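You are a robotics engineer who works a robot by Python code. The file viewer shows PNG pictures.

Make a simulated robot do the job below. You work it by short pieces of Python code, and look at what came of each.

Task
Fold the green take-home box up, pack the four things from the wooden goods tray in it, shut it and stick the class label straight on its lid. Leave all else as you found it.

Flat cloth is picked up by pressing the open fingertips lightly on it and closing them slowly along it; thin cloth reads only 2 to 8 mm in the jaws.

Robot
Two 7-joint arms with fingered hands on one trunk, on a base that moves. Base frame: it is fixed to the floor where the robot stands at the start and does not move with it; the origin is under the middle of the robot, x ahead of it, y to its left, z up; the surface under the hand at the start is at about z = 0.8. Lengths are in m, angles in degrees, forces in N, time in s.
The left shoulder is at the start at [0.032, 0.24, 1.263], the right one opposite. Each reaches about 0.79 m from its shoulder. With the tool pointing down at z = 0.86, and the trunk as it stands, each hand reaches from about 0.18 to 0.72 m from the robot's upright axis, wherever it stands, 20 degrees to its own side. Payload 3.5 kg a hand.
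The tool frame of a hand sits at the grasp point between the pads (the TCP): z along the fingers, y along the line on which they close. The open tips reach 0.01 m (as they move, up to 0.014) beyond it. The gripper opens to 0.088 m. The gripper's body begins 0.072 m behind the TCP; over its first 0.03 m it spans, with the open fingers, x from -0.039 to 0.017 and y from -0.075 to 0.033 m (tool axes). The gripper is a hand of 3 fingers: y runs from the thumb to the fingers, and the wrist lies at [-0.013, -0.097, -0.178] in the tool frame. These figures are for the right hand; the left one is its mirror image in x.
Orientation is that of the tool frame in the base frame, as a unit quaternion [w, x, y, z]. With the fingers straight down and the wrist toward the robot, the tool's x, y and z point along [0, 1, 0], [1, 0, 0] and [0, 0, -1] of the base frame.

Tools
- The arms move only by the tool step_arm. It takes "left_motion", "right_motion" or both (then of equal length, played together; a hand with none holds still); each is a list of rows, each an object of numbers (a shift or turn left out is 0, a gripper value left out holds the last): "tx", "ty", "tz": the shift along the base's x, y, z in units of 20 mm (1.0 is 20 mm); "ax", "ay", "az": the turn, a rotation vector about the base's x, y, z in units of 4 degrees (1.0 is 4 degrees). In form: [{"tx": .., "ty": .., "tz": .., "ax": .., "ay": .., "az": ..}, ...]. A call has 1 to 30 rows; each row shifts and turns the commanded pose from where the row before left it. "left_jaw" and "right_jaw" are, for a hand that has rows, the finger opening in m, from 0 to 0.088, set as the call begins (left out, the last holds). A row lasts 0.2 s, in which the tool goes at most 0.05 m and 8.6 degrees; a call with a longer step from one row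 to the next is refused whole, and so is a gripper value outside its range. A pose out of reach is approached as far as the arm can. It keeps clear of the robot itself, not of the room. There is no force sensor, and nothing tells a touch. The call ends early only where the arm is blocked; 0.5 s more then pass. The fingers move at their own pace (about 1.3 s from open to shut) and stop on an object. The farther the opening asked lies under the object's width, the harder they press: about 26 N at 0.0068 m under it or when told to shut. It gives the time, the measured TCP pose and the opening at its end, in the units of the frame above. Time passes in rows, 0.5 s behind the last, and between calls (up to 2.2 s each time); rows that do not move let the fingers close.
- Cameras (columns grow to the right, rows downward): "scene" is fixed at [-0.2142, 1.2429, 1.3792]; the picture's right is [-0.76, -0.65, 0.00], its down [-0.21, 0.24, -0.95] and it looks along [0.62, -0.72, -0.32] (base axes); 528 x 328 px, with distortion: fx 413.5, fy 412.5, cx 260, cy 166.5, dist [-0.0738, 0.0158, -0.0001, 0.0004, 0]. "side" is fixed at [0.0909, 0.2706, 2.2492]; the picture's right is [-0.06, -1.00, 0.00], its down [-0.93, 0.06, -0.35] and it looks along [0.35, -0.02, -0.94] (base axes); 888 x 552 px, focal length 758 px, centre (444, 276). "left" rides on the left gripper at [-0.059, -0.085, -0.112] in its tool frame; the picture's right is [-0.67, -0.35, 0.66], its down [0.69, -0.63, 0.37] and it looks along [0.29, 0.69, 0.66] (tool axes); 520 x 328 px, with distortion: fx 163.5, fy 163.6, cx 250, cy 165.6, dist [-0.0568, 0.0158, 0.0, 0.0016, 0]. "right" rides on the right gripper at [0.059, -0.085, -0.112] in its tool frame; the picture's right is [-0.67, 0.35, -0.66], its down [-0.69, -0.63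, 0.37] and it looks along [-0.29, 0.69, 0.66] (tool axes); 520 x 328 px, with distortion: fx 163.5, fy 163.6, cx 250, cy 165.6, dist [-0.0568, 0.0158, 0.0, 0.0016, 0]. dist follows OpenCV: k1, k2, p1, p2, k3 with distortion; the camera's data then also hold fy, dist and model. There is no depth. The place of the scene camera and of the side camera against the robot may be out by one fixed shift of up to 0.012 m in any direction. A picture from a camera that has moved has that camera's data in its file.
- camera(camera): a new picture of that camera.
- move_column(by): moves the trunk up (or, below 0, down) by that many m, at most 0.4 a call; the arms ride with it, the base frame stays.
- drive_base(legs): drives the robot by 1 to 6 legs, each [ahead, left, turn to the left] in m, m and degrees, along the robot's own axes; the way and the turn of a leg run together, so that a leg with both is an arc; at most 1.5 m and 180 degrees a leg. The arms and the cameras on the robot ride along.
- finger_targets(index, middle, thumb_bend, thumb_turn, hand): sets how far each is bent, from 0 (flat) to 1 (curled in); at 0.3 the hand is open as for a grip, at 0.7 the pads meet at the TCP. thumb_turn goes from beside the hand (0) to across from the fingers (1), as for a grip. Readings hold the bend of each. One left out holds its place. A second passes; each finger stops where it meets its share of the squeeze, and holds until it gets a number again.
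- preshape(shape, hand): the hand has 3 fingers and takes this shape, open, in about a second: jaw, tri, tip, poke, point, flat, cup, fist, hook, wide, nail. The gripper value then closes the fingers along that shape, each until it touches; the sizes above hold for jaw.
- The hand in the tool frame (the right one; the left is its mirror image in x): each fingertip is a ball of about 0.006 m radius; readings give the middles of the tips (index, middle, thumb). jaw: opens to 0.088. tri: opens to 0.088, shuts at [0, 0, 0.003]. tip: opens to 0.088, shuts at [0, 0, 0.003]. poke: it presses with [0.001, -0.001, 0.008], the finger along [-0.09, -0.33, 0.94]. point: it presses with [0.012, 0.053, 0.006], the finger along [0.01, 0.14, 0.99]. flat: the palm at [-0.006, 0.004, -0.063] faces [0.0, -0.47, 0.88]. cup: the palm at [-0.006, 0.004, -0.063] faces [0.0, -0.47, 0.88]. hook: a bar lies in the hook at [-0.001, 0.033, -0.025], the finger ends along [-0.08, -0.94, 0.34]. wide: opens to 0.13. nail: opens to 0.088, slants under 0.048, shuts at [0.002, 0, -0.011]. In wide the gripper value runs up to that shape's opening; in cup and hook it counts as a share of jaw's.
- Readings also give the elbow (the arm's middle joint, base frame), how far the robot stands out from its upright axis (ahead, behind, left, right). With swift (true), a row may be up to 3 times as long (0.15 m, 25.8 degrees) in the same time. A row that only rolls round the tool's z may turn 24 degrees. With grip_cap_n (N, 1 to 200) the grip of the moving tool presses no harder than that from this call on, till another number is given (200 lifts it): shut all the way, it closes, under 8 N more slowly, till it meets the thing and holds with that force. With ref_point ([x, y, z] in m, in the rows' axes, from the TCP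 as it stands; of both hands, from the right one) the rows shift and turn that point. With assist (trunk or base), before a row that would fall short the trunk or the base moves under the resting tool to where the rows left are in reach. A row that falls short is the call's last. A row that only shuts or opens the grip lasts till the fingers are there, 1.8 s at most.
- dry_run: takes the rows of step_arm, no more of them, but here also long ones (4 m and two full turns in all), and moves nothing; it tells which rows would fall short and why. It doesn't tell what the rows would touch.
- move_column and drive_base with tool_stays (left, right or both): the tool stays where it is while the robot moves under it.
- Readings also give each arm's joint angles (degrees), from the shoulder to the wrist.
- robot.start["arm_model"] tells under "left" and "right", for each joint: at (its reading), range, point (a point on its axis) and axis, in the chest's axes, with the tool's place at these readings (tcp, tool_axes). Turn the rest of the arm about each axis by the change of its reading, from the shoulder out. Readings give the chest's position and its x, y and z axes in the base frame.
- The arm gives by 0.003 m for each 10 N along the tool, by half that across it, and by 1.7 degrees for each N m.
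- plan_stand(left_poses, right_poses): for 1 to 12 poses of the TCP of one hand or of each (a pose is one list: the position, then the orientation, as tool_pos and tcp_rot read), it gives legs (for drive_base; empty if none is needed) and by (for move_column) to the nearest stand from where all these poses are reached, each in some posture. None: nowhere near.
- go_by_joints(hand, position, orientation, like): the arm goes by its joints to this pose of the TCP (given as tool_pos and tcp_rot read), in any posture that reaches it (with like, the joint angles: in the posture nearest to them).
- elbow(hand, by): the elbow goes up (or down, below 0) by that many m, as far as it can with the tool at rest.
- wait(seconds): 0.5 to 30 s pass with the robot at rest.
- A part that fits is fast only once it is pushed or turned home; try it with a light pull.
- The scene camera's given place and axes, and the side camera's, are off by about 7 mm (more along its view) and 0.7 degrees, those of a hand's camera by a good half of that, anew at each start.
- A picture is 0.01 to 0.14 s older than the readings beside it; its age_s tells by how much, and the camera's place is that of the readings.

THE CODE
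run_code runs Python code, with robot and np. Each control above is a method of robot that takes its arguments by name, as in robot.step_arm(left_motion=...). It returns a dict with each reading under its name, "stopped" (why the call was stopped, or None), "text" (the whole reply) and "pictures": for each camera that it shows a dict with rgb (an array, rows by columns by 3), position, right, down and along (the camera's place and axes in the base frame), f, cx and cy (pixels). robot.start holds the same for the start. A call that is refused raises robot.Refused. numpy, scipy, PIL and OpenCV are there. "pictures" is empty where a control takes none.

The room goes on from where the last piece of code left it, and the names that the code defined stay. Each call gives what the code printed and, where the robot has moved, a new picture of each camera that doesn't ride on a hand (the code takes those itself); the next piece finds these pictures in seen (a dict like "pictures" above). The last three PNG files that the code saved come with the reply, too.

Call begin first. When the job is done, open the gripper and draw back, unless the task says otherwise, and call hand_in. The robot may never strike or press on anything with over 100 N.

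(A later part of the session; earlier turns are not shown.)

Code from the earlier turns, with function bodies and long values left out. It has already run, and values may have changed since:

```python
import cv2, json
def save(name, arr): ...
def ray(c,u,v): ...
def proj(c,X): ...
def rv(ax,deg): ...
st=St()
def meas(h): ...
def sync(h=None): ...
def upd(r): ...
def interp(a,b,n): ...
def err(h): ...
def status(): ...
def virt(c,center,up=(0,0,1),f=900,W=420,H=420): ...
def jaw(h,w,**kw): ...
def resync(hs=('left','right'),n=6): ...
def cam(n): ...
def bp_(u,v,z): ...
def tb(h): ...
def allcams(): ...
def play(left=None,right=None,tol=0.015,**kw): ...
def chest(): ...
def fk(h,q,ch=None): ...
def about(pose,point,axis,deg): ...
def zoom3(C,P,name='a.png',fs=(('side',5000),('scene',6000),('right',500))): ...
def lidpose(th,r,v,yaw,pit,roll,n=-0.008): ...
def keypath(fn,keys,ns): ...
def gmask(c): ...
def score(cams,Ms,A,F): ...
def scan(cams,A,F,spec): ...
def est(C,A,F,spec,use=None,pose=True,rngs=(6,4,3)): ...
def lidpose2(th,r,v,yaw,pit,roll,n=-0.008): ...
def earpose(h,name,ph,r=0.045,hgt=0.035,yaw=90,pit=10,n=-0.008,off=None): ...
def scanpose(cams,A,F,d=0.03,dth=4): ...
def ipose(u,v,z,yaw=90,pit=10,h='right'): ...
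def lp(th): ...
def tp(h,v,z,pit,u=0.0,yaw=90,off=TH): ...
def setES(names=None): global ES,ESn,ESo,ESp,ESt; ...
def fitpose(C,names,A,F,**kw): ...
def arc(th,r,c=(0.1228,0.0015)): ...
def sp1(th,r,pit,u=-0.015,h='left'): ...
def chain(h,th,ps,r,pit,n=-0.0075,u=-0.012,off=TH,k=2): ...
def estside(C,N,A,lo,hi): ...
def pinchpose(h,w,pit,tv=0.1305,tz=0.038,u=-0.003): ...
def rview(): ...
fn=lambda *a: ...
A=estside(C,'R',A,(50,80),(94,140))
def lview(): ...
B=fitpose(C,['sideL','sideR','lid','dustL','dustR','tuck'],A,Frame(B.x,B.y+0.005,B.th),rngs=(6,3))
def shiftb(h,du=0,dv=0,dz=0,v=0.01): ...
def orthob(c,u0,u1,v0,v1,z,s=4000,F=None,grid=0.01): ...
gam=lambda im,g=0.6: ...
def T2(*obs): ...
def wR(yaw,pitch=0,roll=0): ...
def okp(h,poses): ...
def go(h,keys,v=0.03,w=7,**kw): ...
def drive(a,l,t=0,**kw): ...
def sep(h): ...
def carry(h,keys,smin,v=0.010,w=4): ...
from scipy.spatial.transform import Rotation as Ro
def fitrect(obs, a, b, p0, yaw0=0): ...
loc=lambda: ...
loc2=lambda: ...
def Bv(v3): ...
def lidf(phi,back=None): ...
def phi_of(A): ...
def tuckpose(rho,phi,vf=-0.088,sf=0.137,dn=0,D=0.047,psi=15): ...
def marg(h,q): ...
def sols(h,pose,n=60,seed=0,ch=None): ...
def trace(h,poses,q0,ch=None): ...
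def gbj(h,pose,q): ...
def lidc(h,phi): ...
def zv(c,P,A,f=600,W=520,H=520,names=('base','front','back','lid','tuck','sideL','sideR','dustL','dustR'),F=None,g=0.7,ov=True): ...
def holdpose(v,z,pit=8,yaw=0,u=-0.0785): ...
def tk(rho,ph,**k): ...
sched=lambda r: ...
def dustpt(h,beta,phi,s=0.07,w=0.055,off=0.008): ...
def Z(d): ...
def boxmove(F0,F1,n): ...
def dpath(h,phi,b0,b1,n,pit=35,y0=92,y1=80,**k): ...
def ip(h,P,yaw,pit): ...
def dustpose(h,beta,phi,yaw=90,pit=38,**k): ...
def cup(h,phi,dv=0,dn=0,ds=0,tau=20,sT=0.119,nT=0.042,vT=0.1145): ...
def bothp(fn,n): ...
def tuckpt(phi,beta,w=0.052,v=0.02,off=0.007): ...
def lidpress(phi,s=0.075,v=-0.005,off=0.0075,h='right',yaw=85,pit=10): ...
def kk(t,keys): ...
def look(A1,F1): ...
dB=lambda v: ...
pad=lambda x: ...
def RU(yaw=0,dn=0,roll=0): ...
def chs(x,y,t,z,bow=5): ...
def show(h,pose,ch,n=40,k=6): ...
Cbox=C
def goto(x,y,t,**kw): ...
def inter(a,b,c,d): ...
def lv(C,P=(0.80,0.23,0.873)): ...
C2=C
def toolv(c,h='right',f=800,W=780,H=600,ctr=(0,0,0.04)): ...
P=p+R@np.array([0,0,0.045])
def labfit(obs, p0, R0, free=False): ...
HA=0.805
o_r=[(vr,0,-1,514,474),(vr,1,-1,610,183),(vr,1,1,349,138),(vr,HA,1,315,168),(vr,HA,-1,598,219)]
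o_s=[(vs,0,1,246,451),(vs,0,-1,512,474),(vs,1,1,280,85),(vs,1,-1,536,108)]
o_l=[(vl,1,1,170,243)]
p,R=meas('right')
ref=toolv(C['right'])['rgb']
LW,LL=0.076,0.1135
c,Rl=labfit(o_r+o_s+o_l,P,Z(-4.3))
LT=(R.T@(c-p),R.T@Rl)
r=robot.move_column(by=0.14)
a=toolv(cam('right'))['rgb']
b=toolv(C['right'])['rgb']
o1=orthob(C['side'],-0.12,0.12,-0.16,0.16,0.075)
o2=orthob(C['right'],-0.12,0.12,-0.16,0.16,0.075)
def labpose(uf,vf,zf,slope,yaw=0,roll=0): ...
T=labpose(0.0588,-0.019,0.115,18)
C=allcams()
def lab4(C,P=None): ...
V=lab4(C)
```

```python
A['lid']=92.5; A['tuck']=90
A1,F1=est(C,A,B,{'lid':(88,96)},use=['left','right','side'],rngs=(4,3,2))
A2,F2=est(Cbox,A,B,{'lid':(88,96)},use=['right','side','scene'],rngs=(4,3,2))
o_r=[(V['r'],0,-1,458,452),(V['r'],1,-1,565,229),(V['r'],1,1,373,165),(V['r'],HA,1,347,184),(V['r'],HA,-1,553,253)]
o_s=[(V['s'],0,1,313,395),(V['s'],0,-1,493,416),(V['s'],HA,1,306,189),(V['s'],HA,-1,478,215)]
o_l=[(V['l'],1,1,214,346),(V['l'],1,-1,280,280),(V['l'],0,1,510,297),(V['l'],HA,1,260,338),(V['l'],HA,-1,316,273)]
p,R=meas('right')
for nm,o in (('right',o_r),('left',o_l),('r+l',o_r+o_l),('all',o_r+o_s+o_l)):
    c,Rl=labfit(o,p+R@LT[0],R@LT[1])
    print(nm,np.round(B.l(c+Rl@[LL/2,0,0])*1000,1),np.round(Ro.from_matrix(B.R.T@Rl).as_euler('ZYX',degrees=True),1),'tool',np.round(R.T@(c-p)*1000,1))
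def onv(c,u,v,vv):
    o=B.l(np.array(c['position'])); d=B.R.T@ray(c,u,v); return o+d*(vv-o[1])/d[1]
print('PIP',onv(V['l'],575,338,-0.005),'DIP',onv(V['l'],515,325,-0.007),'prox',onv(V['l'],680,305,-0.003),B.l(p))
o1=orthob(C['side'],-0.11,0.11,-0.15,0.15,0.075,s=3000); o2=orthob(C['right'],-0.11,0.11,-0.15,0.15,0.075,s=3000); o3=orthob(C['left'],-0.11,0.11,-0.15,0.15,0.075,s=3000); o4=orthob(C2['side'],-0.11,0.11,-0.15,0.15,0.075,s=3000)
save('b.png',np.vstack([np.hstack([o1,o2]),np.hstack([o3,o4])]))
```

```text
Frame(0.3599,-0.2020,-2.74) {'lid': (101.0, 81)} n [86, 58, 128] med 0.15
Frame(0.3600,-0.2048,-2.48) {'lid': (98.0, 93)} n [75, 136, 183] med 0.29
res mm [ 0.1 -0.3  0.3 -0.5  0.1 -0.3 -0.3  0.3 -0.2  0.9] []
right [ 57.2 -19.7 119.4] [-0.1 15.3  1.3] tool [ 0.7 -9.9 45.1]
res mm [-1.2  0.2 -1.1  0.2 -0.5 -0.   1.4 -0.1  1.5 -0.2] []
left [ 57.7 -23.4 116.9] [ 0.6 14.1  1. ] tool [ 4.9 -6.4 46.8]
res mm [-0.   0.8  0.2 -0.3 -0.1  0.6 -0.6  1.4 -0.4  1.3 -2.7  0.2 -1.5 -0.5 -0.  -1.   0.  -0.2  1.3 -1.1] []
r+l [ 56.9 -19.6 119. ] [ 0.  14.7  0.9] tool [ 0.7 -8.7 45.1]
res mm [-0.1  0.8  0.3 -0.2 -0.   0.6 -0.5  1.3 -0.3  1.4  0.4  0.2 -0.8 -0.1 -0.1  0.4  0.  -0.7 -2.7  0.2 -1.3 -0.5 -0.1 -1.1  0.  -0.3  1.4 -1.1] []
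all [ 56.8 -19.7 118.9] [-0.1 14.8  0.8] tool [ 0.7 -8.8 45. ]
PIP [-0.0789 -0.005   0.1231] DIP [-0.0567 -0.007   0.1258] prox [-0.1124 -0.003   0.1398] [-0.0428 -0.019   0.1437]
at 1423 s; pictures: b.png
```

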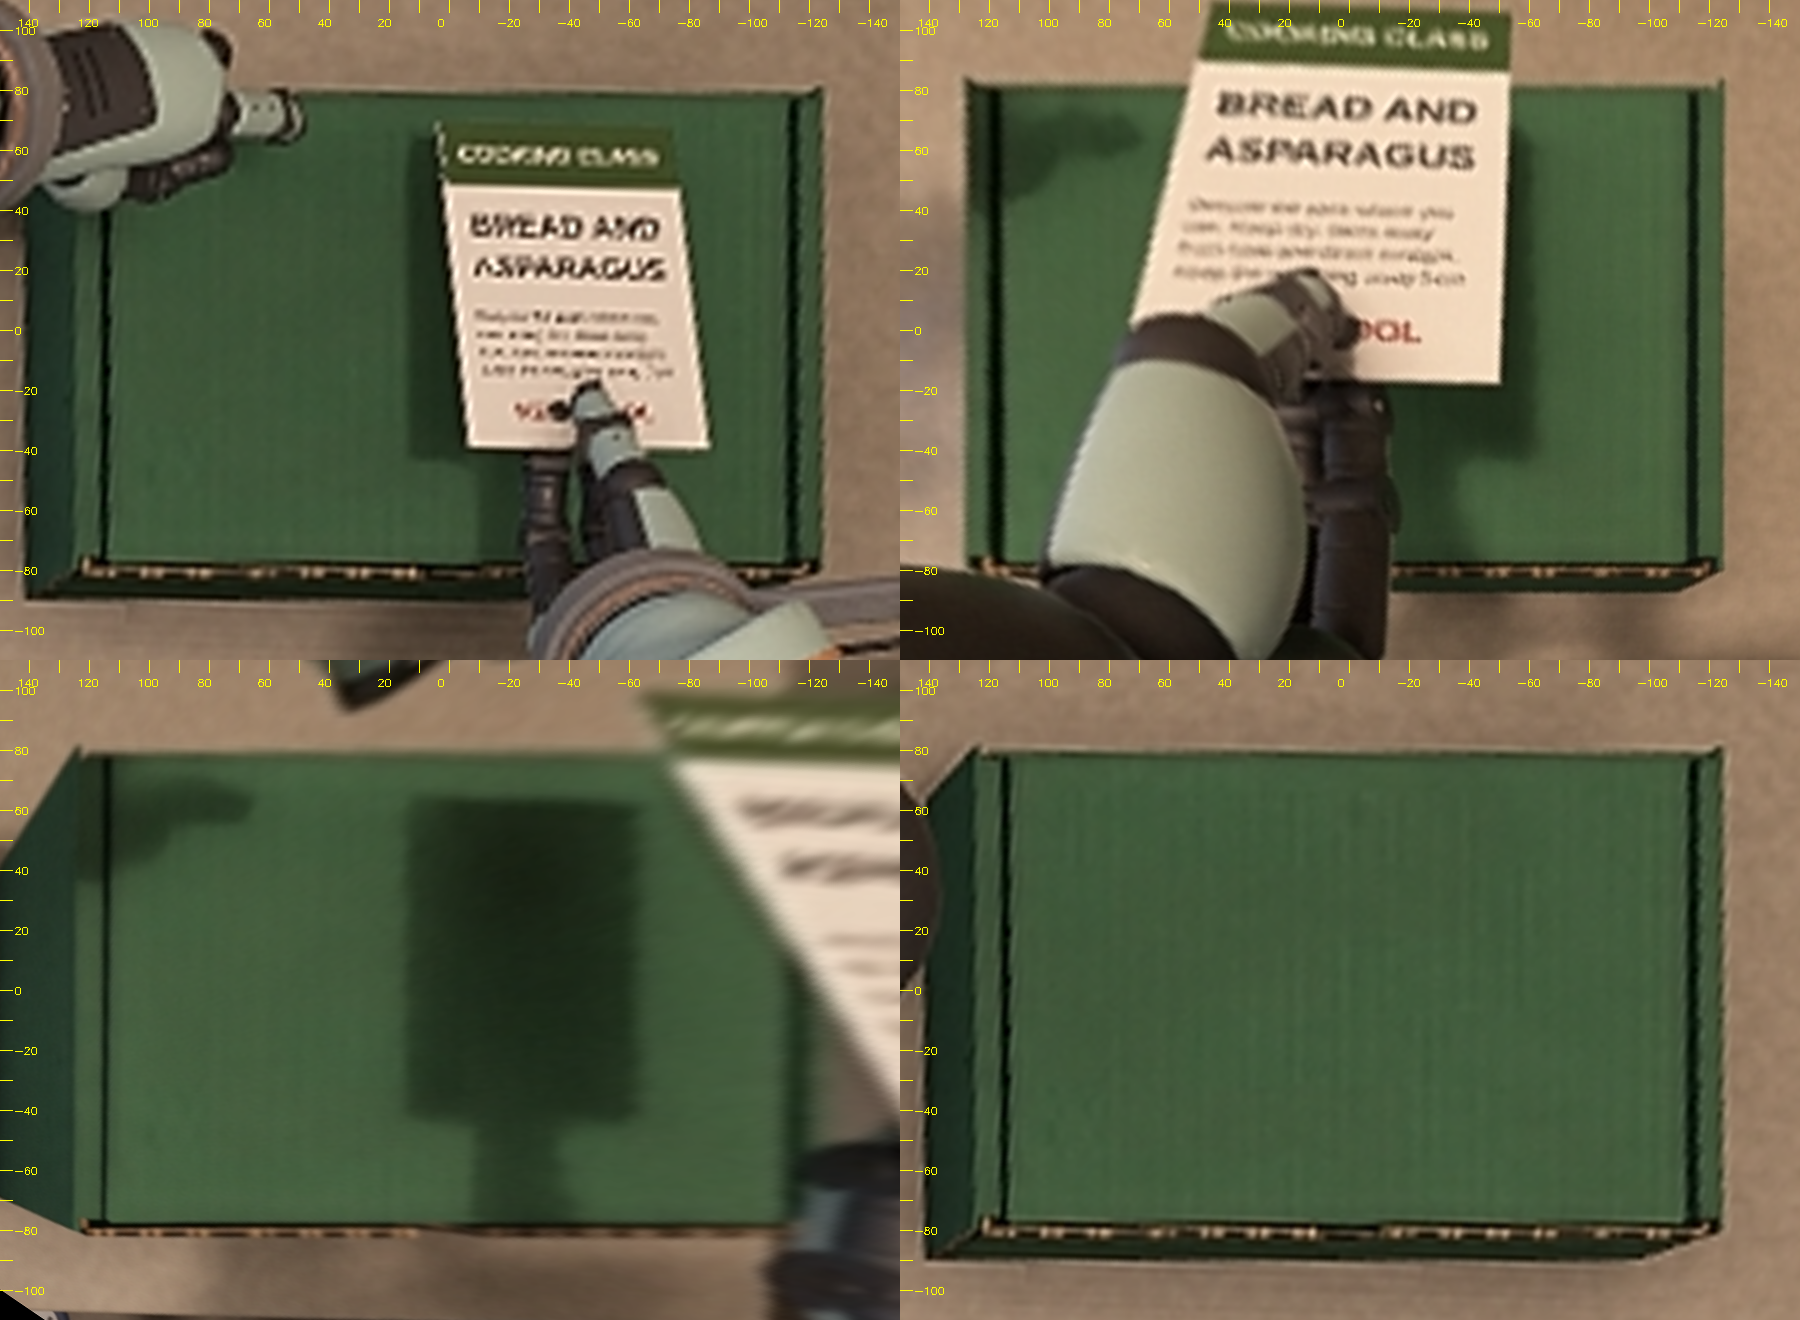

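```python
c,Rl=labfit(o_r+o_s+o_l,p+R@LT[0],R@LT[1]); LT=(R.T@(c-p),R.T@Rl)
go('right',[labpose(0.0575,-0.0185,0.10,19),labpose(0.0575,-0.0185,0.082,19)],v=0.005,w=1.5)
go('left',[ip('left',[0.052,0.03,0.115],70,10)],v=0.01)
status(); print(st.last['right_fingertips'])
C=allcams()
def labov(V):
    p,R=meas('right'); c=p+R@LT[0]; Rl=R@LT[1]
    X=np.array([c+Rl@[(a-0.5)*LL,s*LW/2,0] for a,s in ((0,1),(0,-1),(HA,-1),(1,-1),(1,1),(HA,1))])
    ims={}
    for k,v in V.items():
        im=v['rgb'].copy()
        for q in proj(v,X): cv2.circle(im,(int(round(q[0])),int(round(q[1]))),4,(255,0,255),1)
        ims[k]=im
    save('b.png',np.vstack([np.hstack([ims['r'],ims['l']]),np.hstack([ims['s'],ims['c']])]))
V=lab4(C); labov(V)
```

```text
res mm [-0.1  0.8  0.3 -0.2 -0.   0.6 -0.5  1.3 -0.3  1.4  0.4  0.2 -0.8 -0.1 -0.1  0.4  0.  -0.7 -2.7  0.2 -1.3 -0.5 -0.1 -1.1  0.  -0.3  1.4 -1.1] []
left [ 0.4112 -0.1236  0.9042] err [ 0.2 -0.  -1.8] [-0.2  0.1 -0.1] open 0.0 q [53.9, 36.3, -42.0, 69.6, 107.4, -65.2, -29.0] elb [0.1374, 0.1474, 1.0715]
right [ 0.3211 -0.22    0.9144] err [-0.1 -0.4  0.4] [ 0.2  0.1 -0.2] open 0.0002 q [75.8, 22.8, -80.2, 94.9, 79.0, -101.3, -61.0] elb [0.1486, -0.4737, 1.132]
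[[0.0055, 0.0042, 0.0033], [-0.0085, 0.0031, 0.0035], [0.0009, -0.0051, 0.0015]]
at 1427 s; pictures: scene, side, b.png
```

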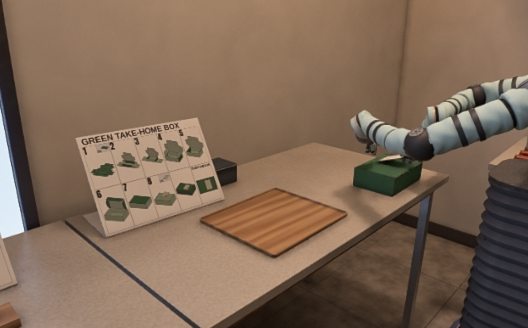

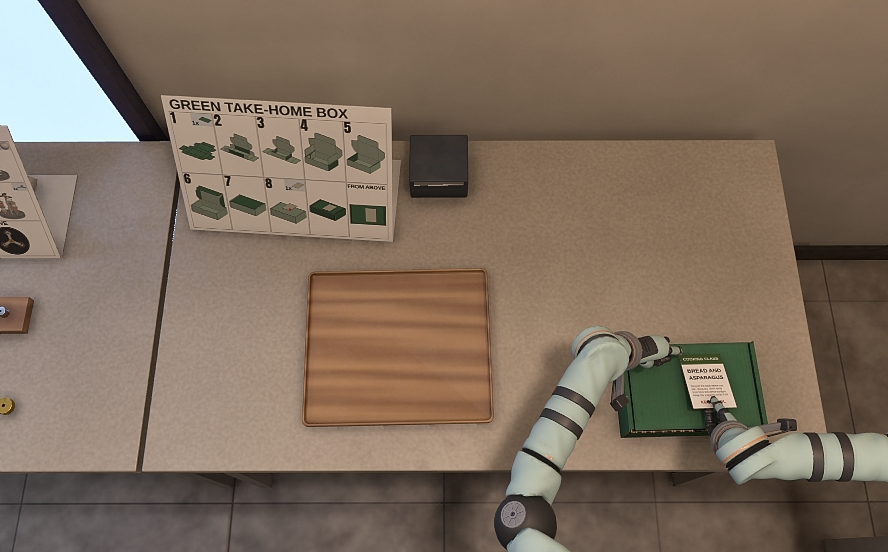

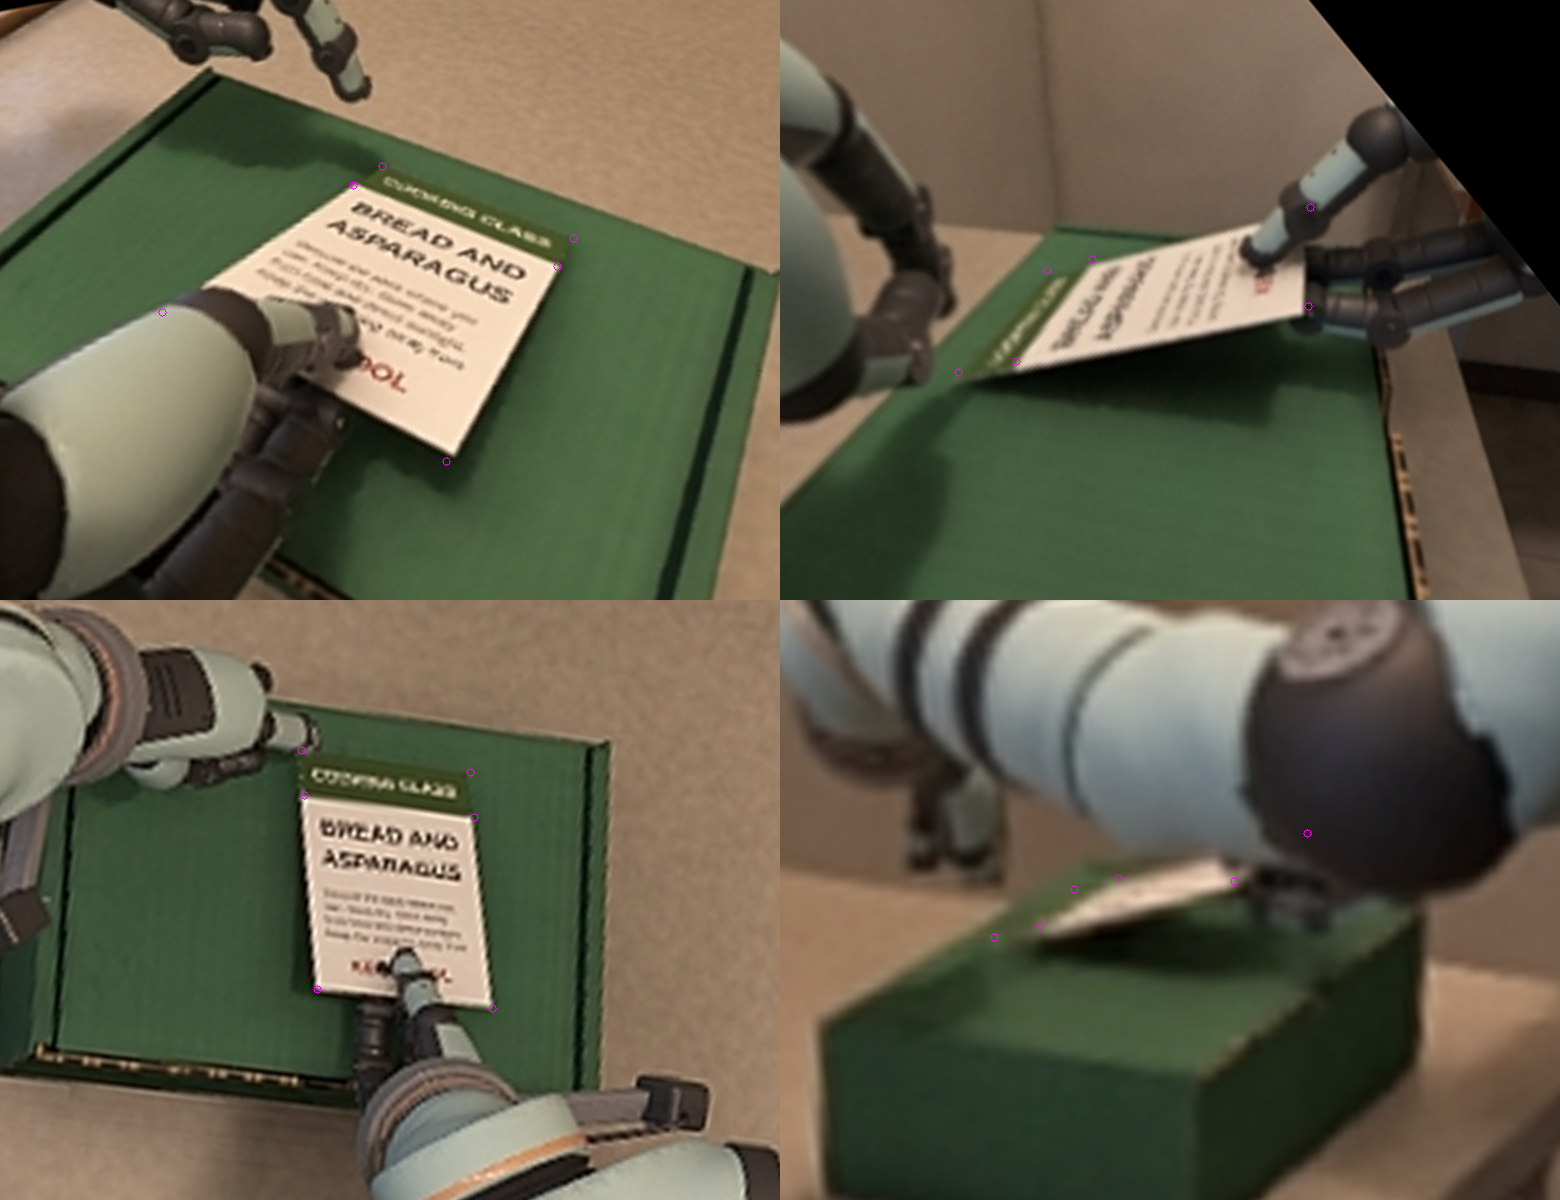

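```python
o_r=[(V['r'],0,-1,454,457),(V['r'],HA,1,355,183),(V['r'],HA,-1,562,264)]
o_s=[(V['s'],0,1,316,389),(V['s'],0,-1,493,408),(V['s'],HA,1,302,196),(V['s'],HA,-1,474,218)]
o_l=[(V['l'],0,1,524,315),(V['l'],HA,1,231,372),(V['l'],HA,-1,309,265)]
p,R=meas('right')
c,Rl=labfit(o_r+o_s+o_l,p+R@LT[0],R@LT[1])
print(np.round(B.l(c+Rl@[LL/2,0,0])*1000,1),np.round(Ro.from_matrix(B.R.T@Rl).as_euler('ZYX',degrees=True),1),'tool',np.round(R.T@(c-p)*1000,1))
print('PIP',onv(V['l'],615,347,-0.005))
```

```text
res mm [-0.7  0.7 -0.1  1.9 -1.4  0.8  0.1 -0.3 -0.6 -1.1  0.2 -0.8 -0.5 -1.8  0.  -0.2  0.9 -1.7  0.1 -0.9] []
[ 58.7 -19.   80.3] [ 0.2 18.8 -0.3] tool [ 0.8 -7.4 47.2]
PIP [-0.0786 -0.005   0.0948]
at 1427 s; pictures: none, as the robot has not moved
```

```python
LT=(R.T@(c-p),R.T@Rl)
T=labpose(0.0575,-0.0185,0.0745,17.8)
go('right',[T],v=0.0015,w=0.5)
go('left',[ip('left',[0.052,-0.0185,0.105],70,10),ip('left',[0.052,-0.0185,0.088],70,10)],v=0.006)
status(); print(st.last['right_fingertips'],tb('left'))
C=allcams(); V=lab4(C); labov(V)
```

```text
left [ 0.4096 -0.1734  0.8786] err [ 0.8 -1.4 -0.4] [-0.2  0.1 -0.1] open 0.0 q [55.1, 28.9, -44.2, 64.4, 102.0, -60.8, -29.5] elb [0.1397, 0.1106, 1.061]
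right [ 0.3191 -0.2202  0.9064] err [-0.3 -1.2 -0.5] [-0.   0.  -0.1] open 0.0002 q [74.9, 22.5, -80.9, 95.0, 76.9, -100.8, -59.8] elb [0.1487, -0.4746, 1.128]
[[0.0055, 0.0042, 0.0033], [-0.0085, 0.0031, 0.0035], [0.0009, -0.0051, 0.0015]] [[ 54.2 -21.2  87.8]
 [ 48.3  48.4 125.3]
 [ 40.1   6.7 104.5]]
at 1431 s; pictures: scene, side, b.png
```

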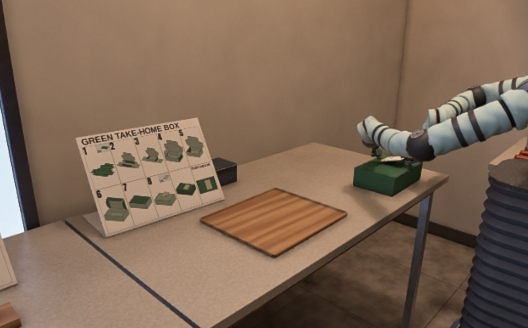

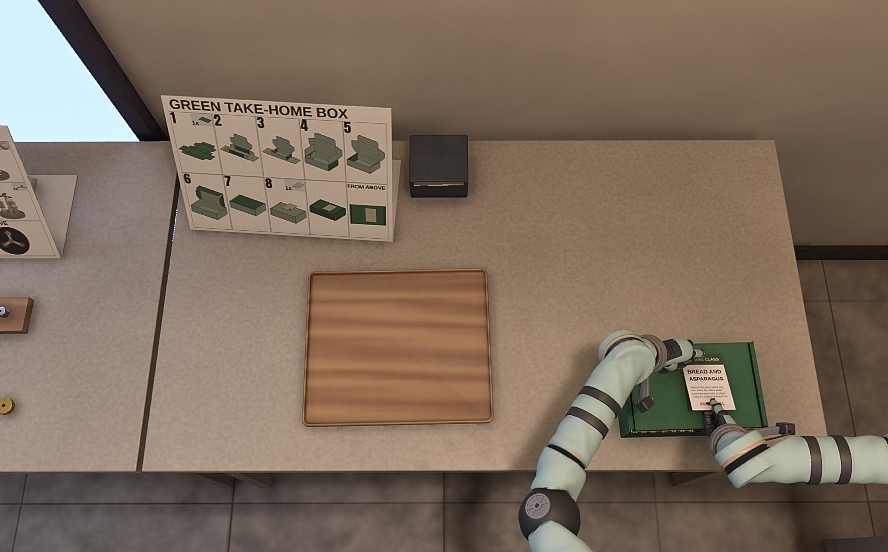

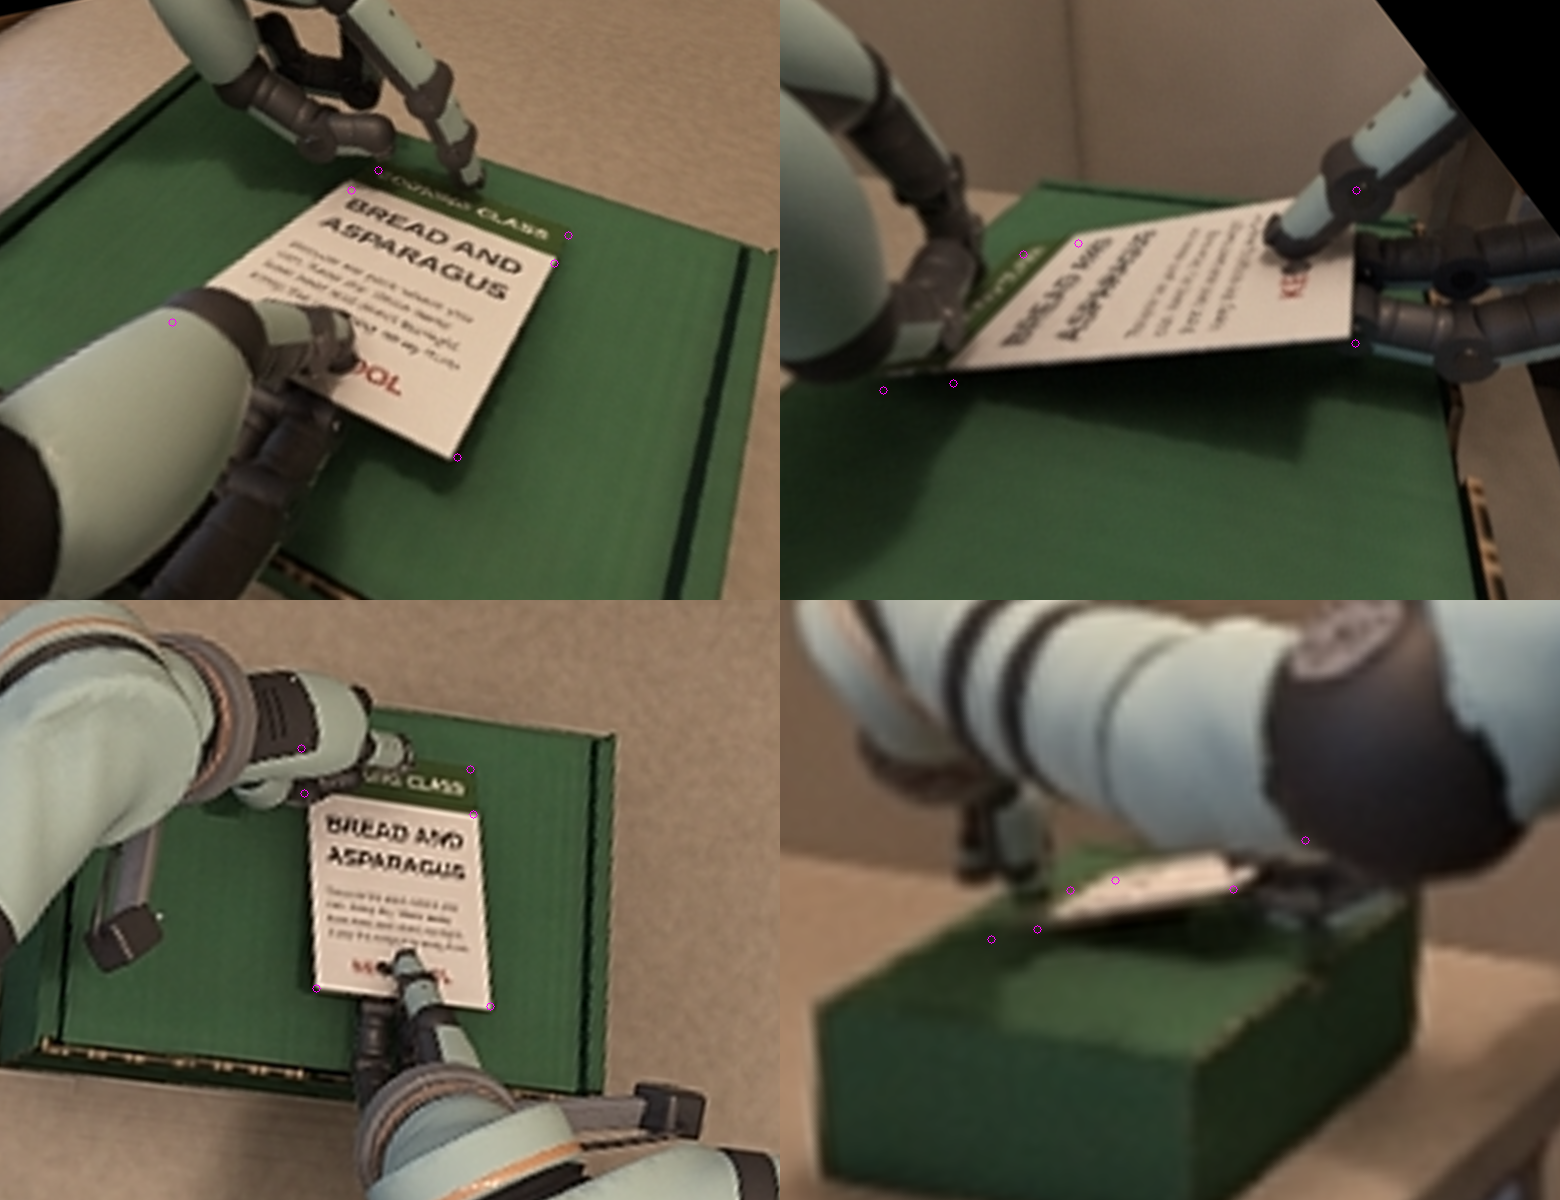

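```python
o_r=[(V['r'],0,-1,453,461),(V['r'],HA,1,349,181),(V['r'],HA,-1,557,256)]
o_s=[(V['s'],0,1,315,391),(V['s'],0,-1,493,410),(V['s'],HA,-1,477,212)]
o_l=[(V['l'],0,1,569,335),(V['l'],HA,1,168,367),(V['l'],HA,-1,288,236)]
p,R=meas('right')
c,Rl=labfit(o_r+o_s+o_l,p+R@LT[0],R@LT[1])
print(np.round(B.l(c+Rl@[LL/2,0,0])*1000,1),np.round(Ro.from_matrix(B.R.T@Rl).as_euler('ZYX',degrees=True),1),'tool',np.round(R.T@(c-p)*1000,1))
a=gam(virt(C['left'],bp_(0.03,0.02,0.078),f=1100,W=900,H=600)['rgb'],0.5); b=gam(virt(C['right'],bp_(0.045,-0.04,0.078),f=1700,W=900,H=600)['rgb'],0.5)
d=gam(virt(C['scene'],bp_(0.02,0.0,0.08),f=8000,W=900,H=600)['rgb'],0.5); e=gam(orthob(C['side'],-0.075,0.075,-0.1125-0.02,0.1125-0.02,0.076,s=4000),0.6)
save('b.png',np.vstack([np.hstack([a,b]),np.hstack([d,cv2.resize(e,(900,600))])]))
```

```text
res mm [ 1.  -0.3  0.7 -0.5 -0.1 -0.3  0.8 -0.7 -1.3 -1.  -0.6 -0.5  1.6  0.7 -0.3  0.4  2.2 -0.2] []
[ 58.2 -19.5  78.5] [ 0.3 15.4  1. ] tool [ 0.9 -9.5 46.4]
at 1431 s; pictures: b.png
```

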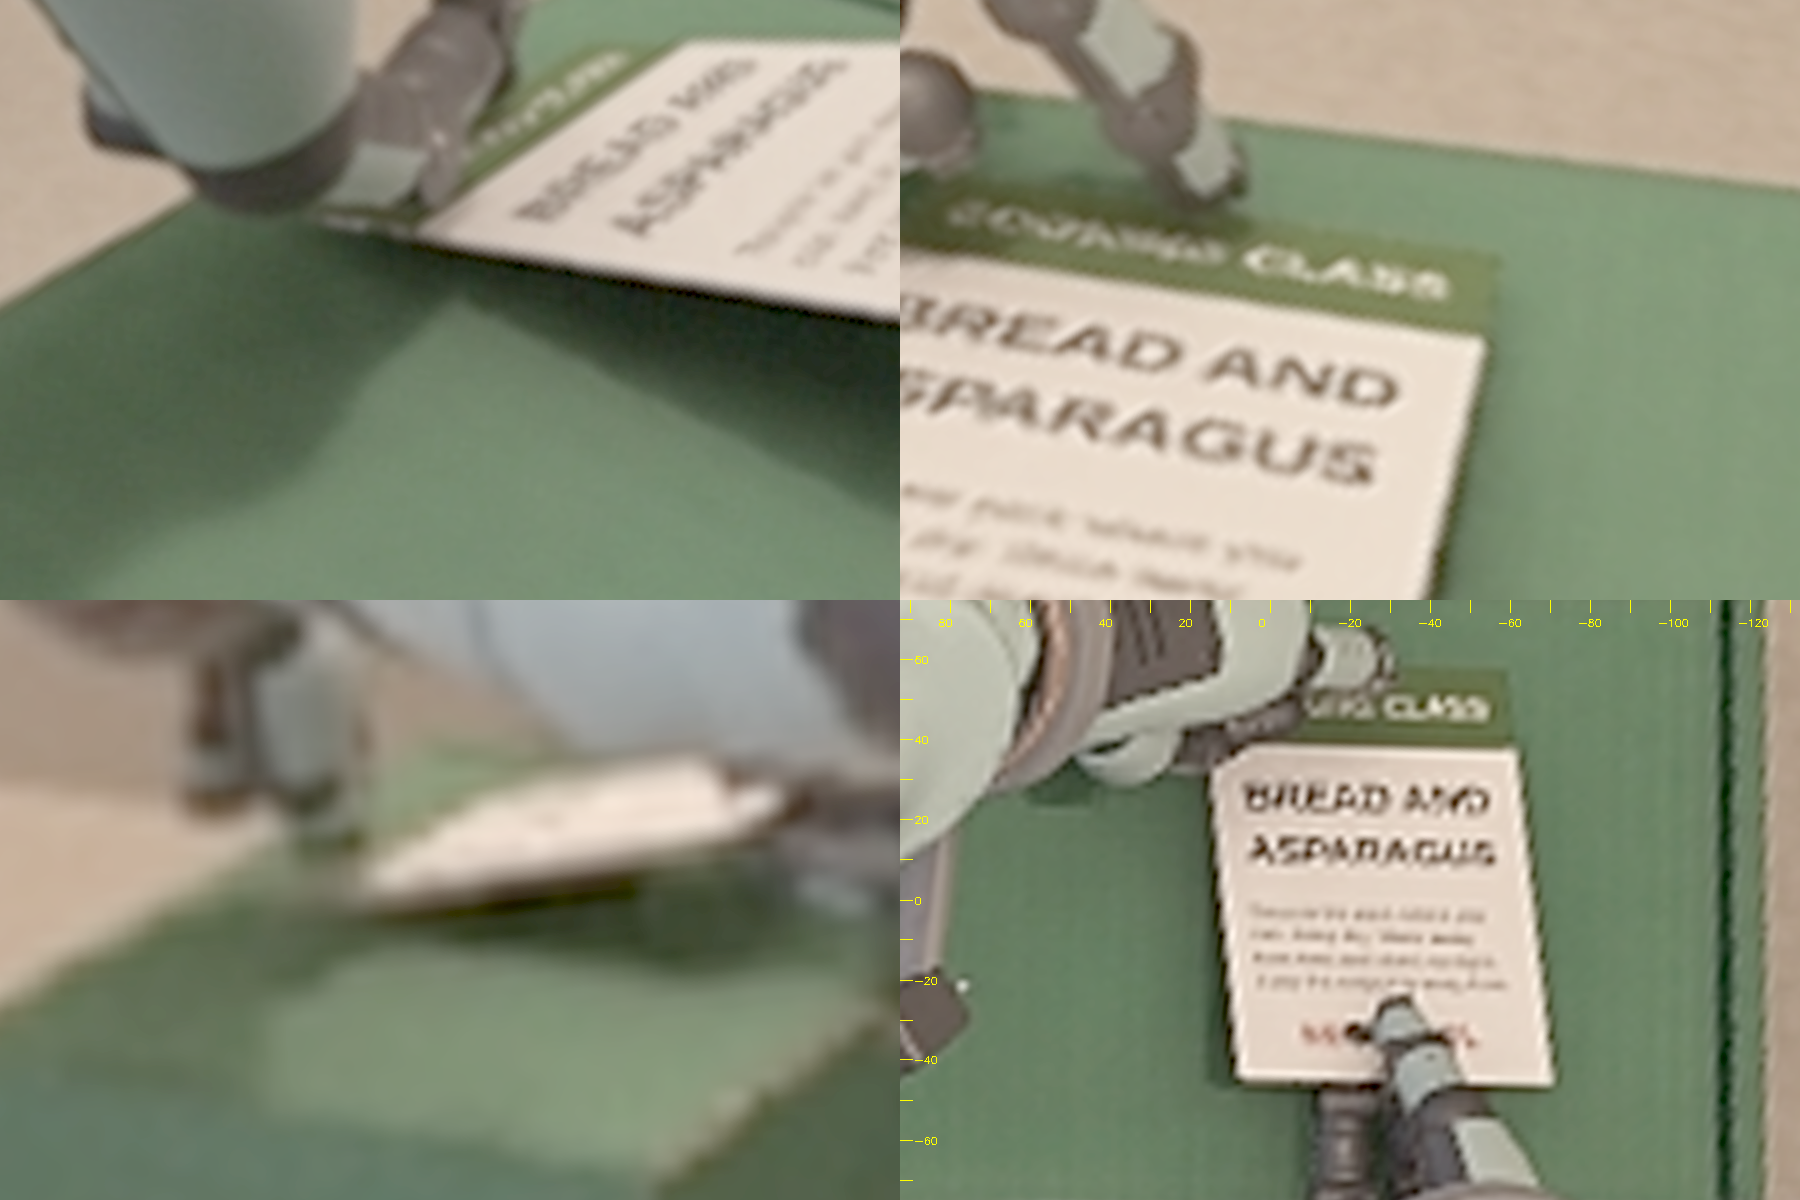

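```python
go('left',[ip('left',[0.048,-0.018,0.089],70,10)],v=0.002)
for z in (0.085,0.082):
    P_=ip('left',[0.048,-0.018,z],70,10)
    play(left=interp(st.cmd['left'],P_,3)+[P_]); print(err('left'),tb('left')[0],st.last['left_bend'],st.last['right_fingertips'])
C=allcams()
def z4():
    a=gam(virt(C['left'],bp_(0.0,0.0,0.085),f=550,W=900,H=600)['rgb'],0.6); b=gam(virt(C['right'],bp_(0.01,-0.025,0.085),f=900,W=900,H=600)['rgb'],0.6)
    d=gam(virt(C['scene'],bp_(0.0,0.0,0.08),f=6000,W=900,H=600)['rgb'],0.6); e=gam(orthob(C['side'],-0.09,0.09,-0.135,0.135,0.076,s=3333.4),0.6)
    save('b.png',np.vstack([np.hstack([a,b]),np.hstack([d,cv2.resize(e,(900,600))])]))
z4()
```

```text
(array([ 1.8, -0.7, -1.4]), array([-0.1,  0. ,  0. ])) [ 51.2 -20.   83.7] [0.29, 1.0, 0.98, 0.87] [[0.0055, 0.0042, 0.0033], [-0.0085, 0.0031, 0.0035], [0.0009, -0.0051, 0.0015]]
(array([ 0. , -0.7, -0.6]), array([-0.3, -0. , -0.1])) [ 49.1 -19.5  82.5] [0.29, 1.0, 0.98, 0.87] [[0.0055, 0.0042, 0.0033], [-0.0085, 0.0031, 0.0035], [0.0009, -0.0051, 0.0015]]
at 1433 s; pictures: scene, side, b.png
```

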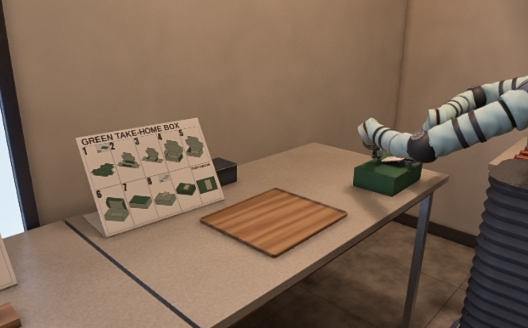

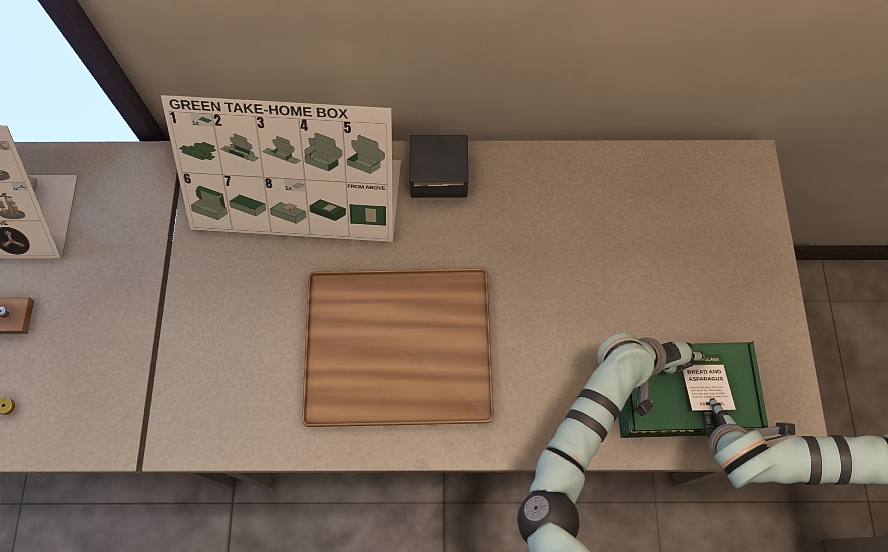

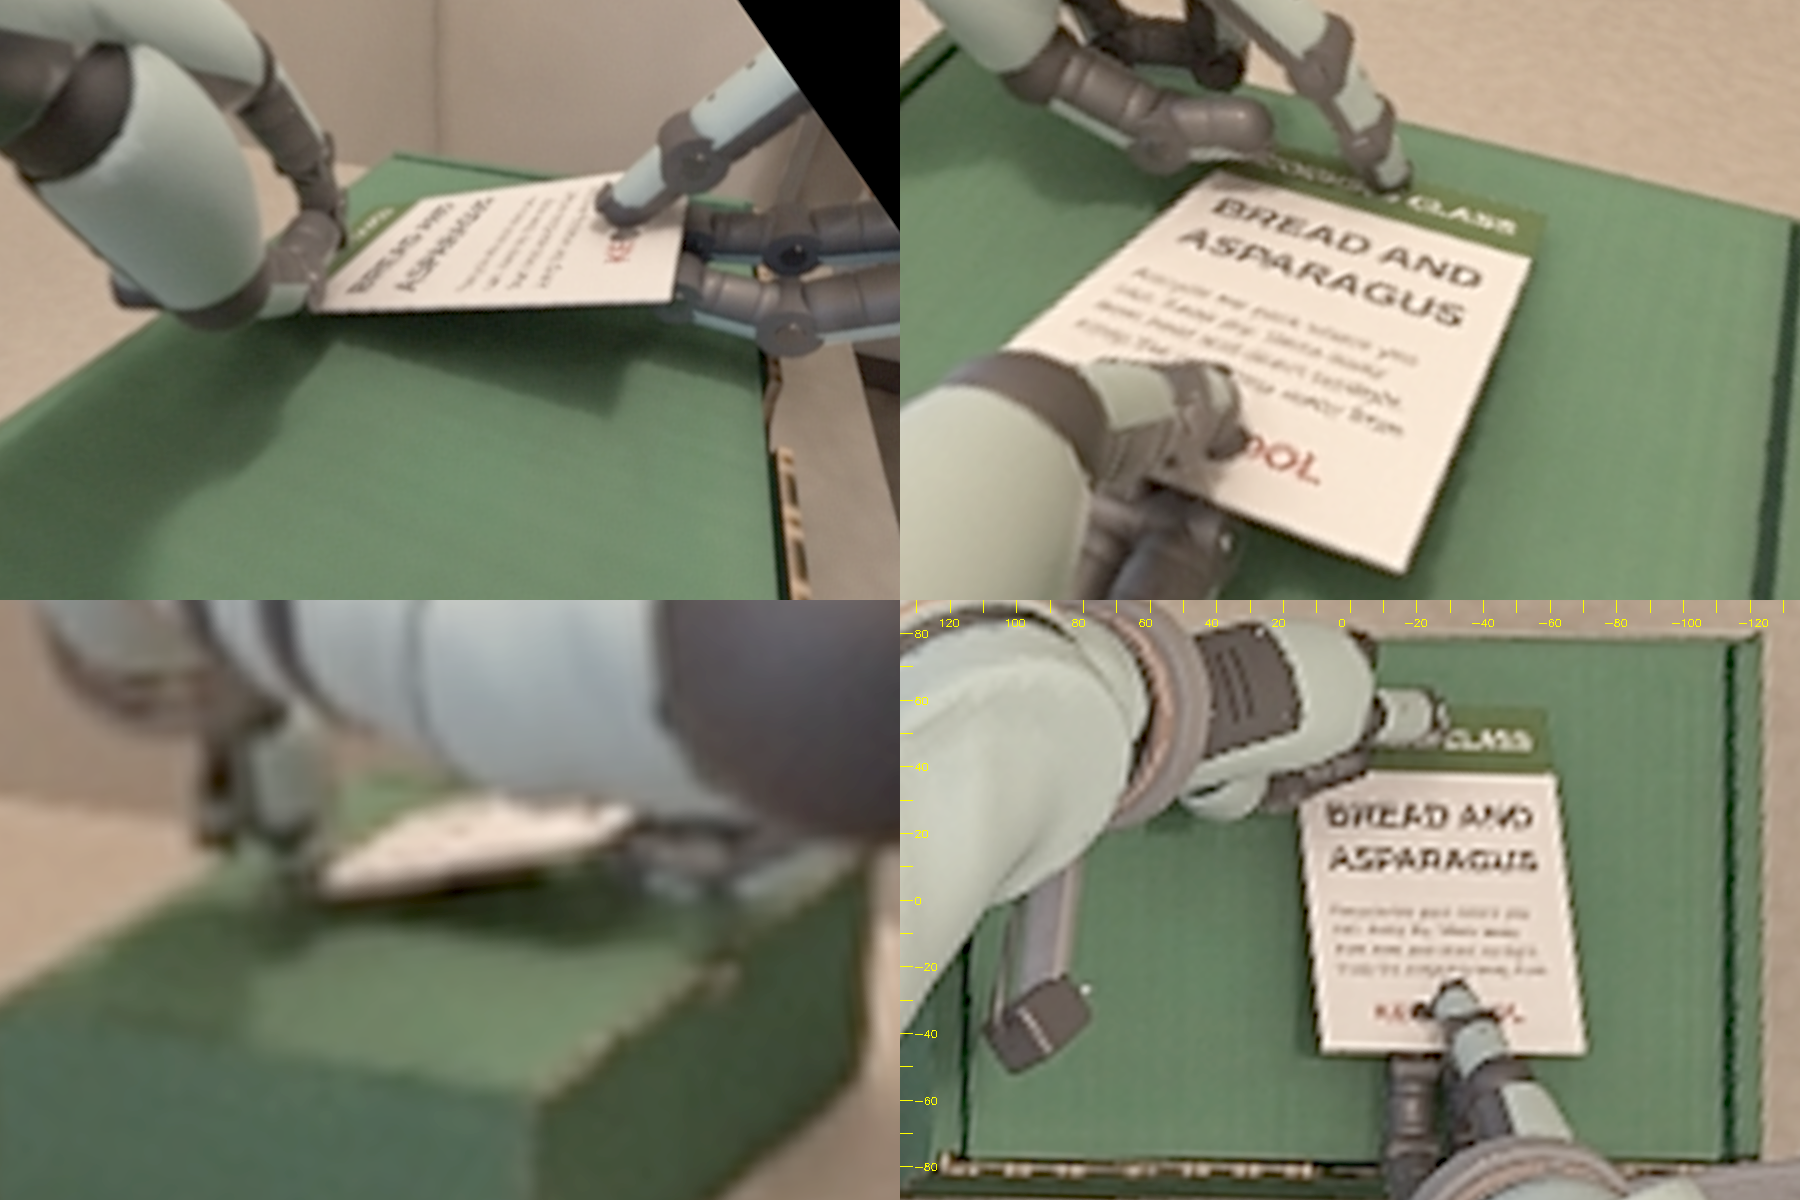

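```python
P_=ip('left',[0.048,-0.018,0.080],70,10)
play(left=interp(st.cmd['left'],P_,3)+[P_])
print(err('left'),tb('left')[0],st.last['left_bend'],st.last['left_fingertips'][0],fk('left',st.last['left_joint angles'])[0]-st.cmd['left'][0])
C=allcams(); z4()
```

```text
(array([0.5, 0.5, 1.1]), array([-0.9, -0.1,  0. ])) [ 49.3 -20.8  82.8] [0.27, 1.0, 0.98, 0.87] [-0.0119, 0.0556, -0.0002] [-0.0013  0.0027  0.0032]
at 1434 s; pictures: scene, side, b.png
```

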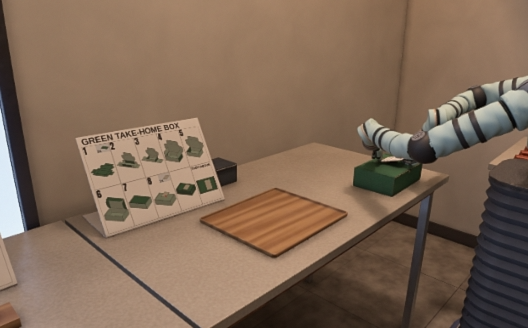

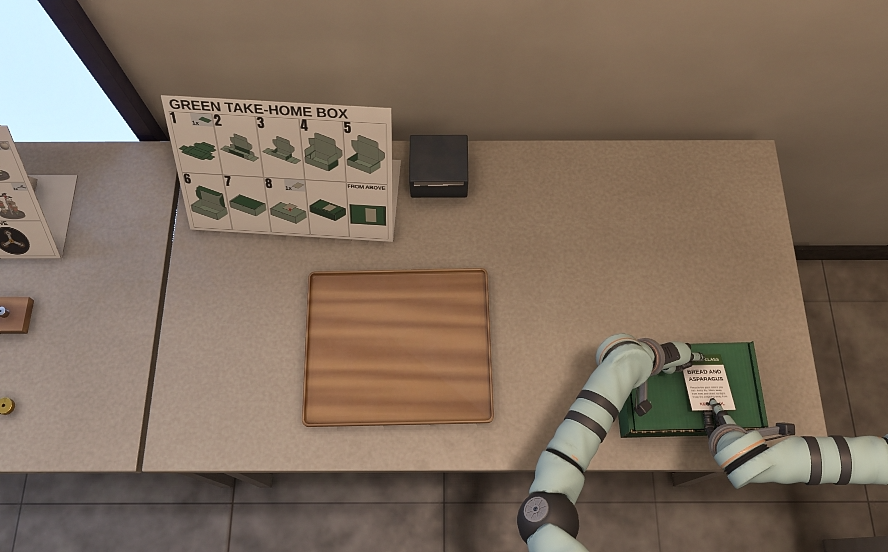

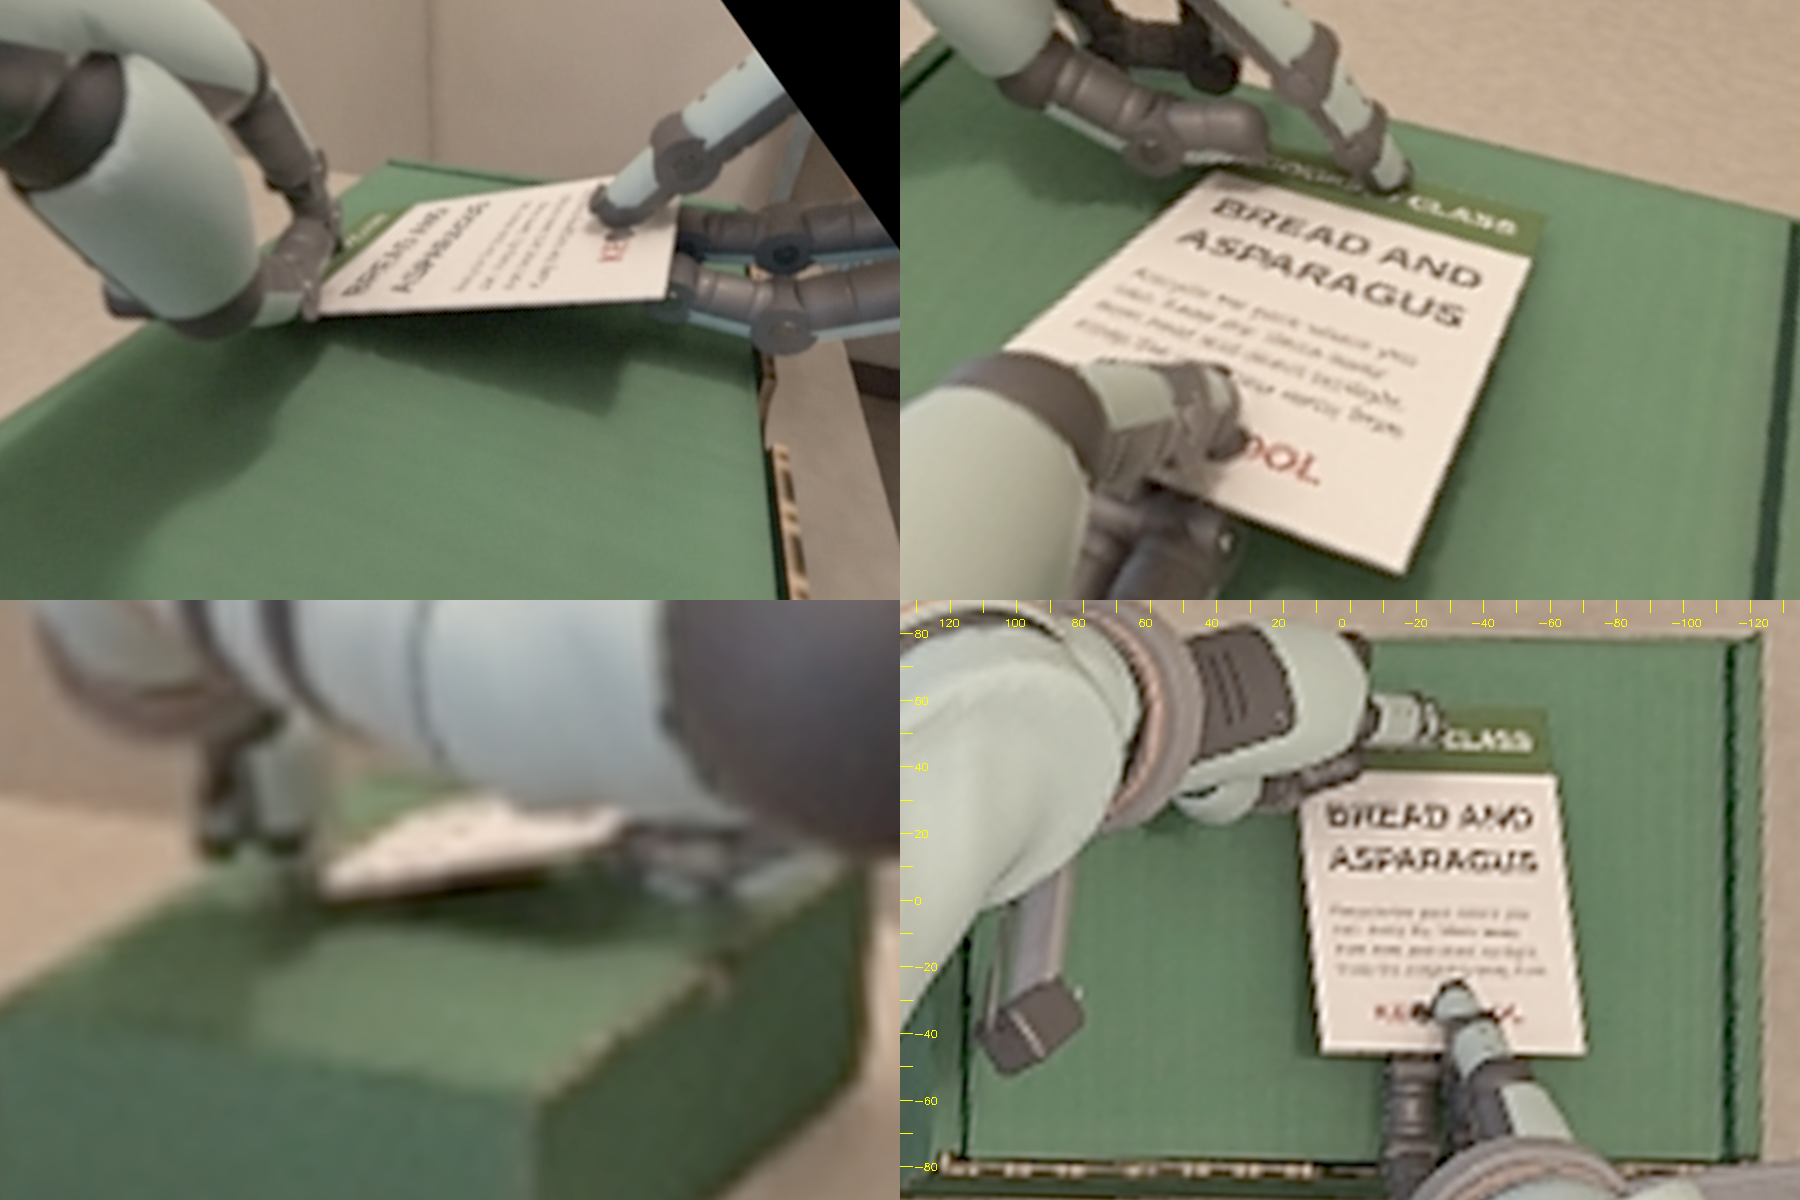

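```python
jaw('right',0.008)
play(right=[st.cmd['right']]*2)
print(err('right'),st.last['right_opening'],tb('right'),err('left'),st.last['left_bend'])
C=allcams(); z4()
```

```text
(array([-1. , -2.1, -0.7]), array([-0.1,  0.1, -0.1])) 0.0056 [[-43.2 -26.   96.3]
 [-43.  -12.5  96.6]
 [-36.6 -20.1 113.3]] (array([ 1.3, -1.7,  0.8]), array([-0.9, -0.1,  0.1])) [0.29, 1.0, 0.98, 0.87]
at 1437 s; pictures: scene, side, b.png
```

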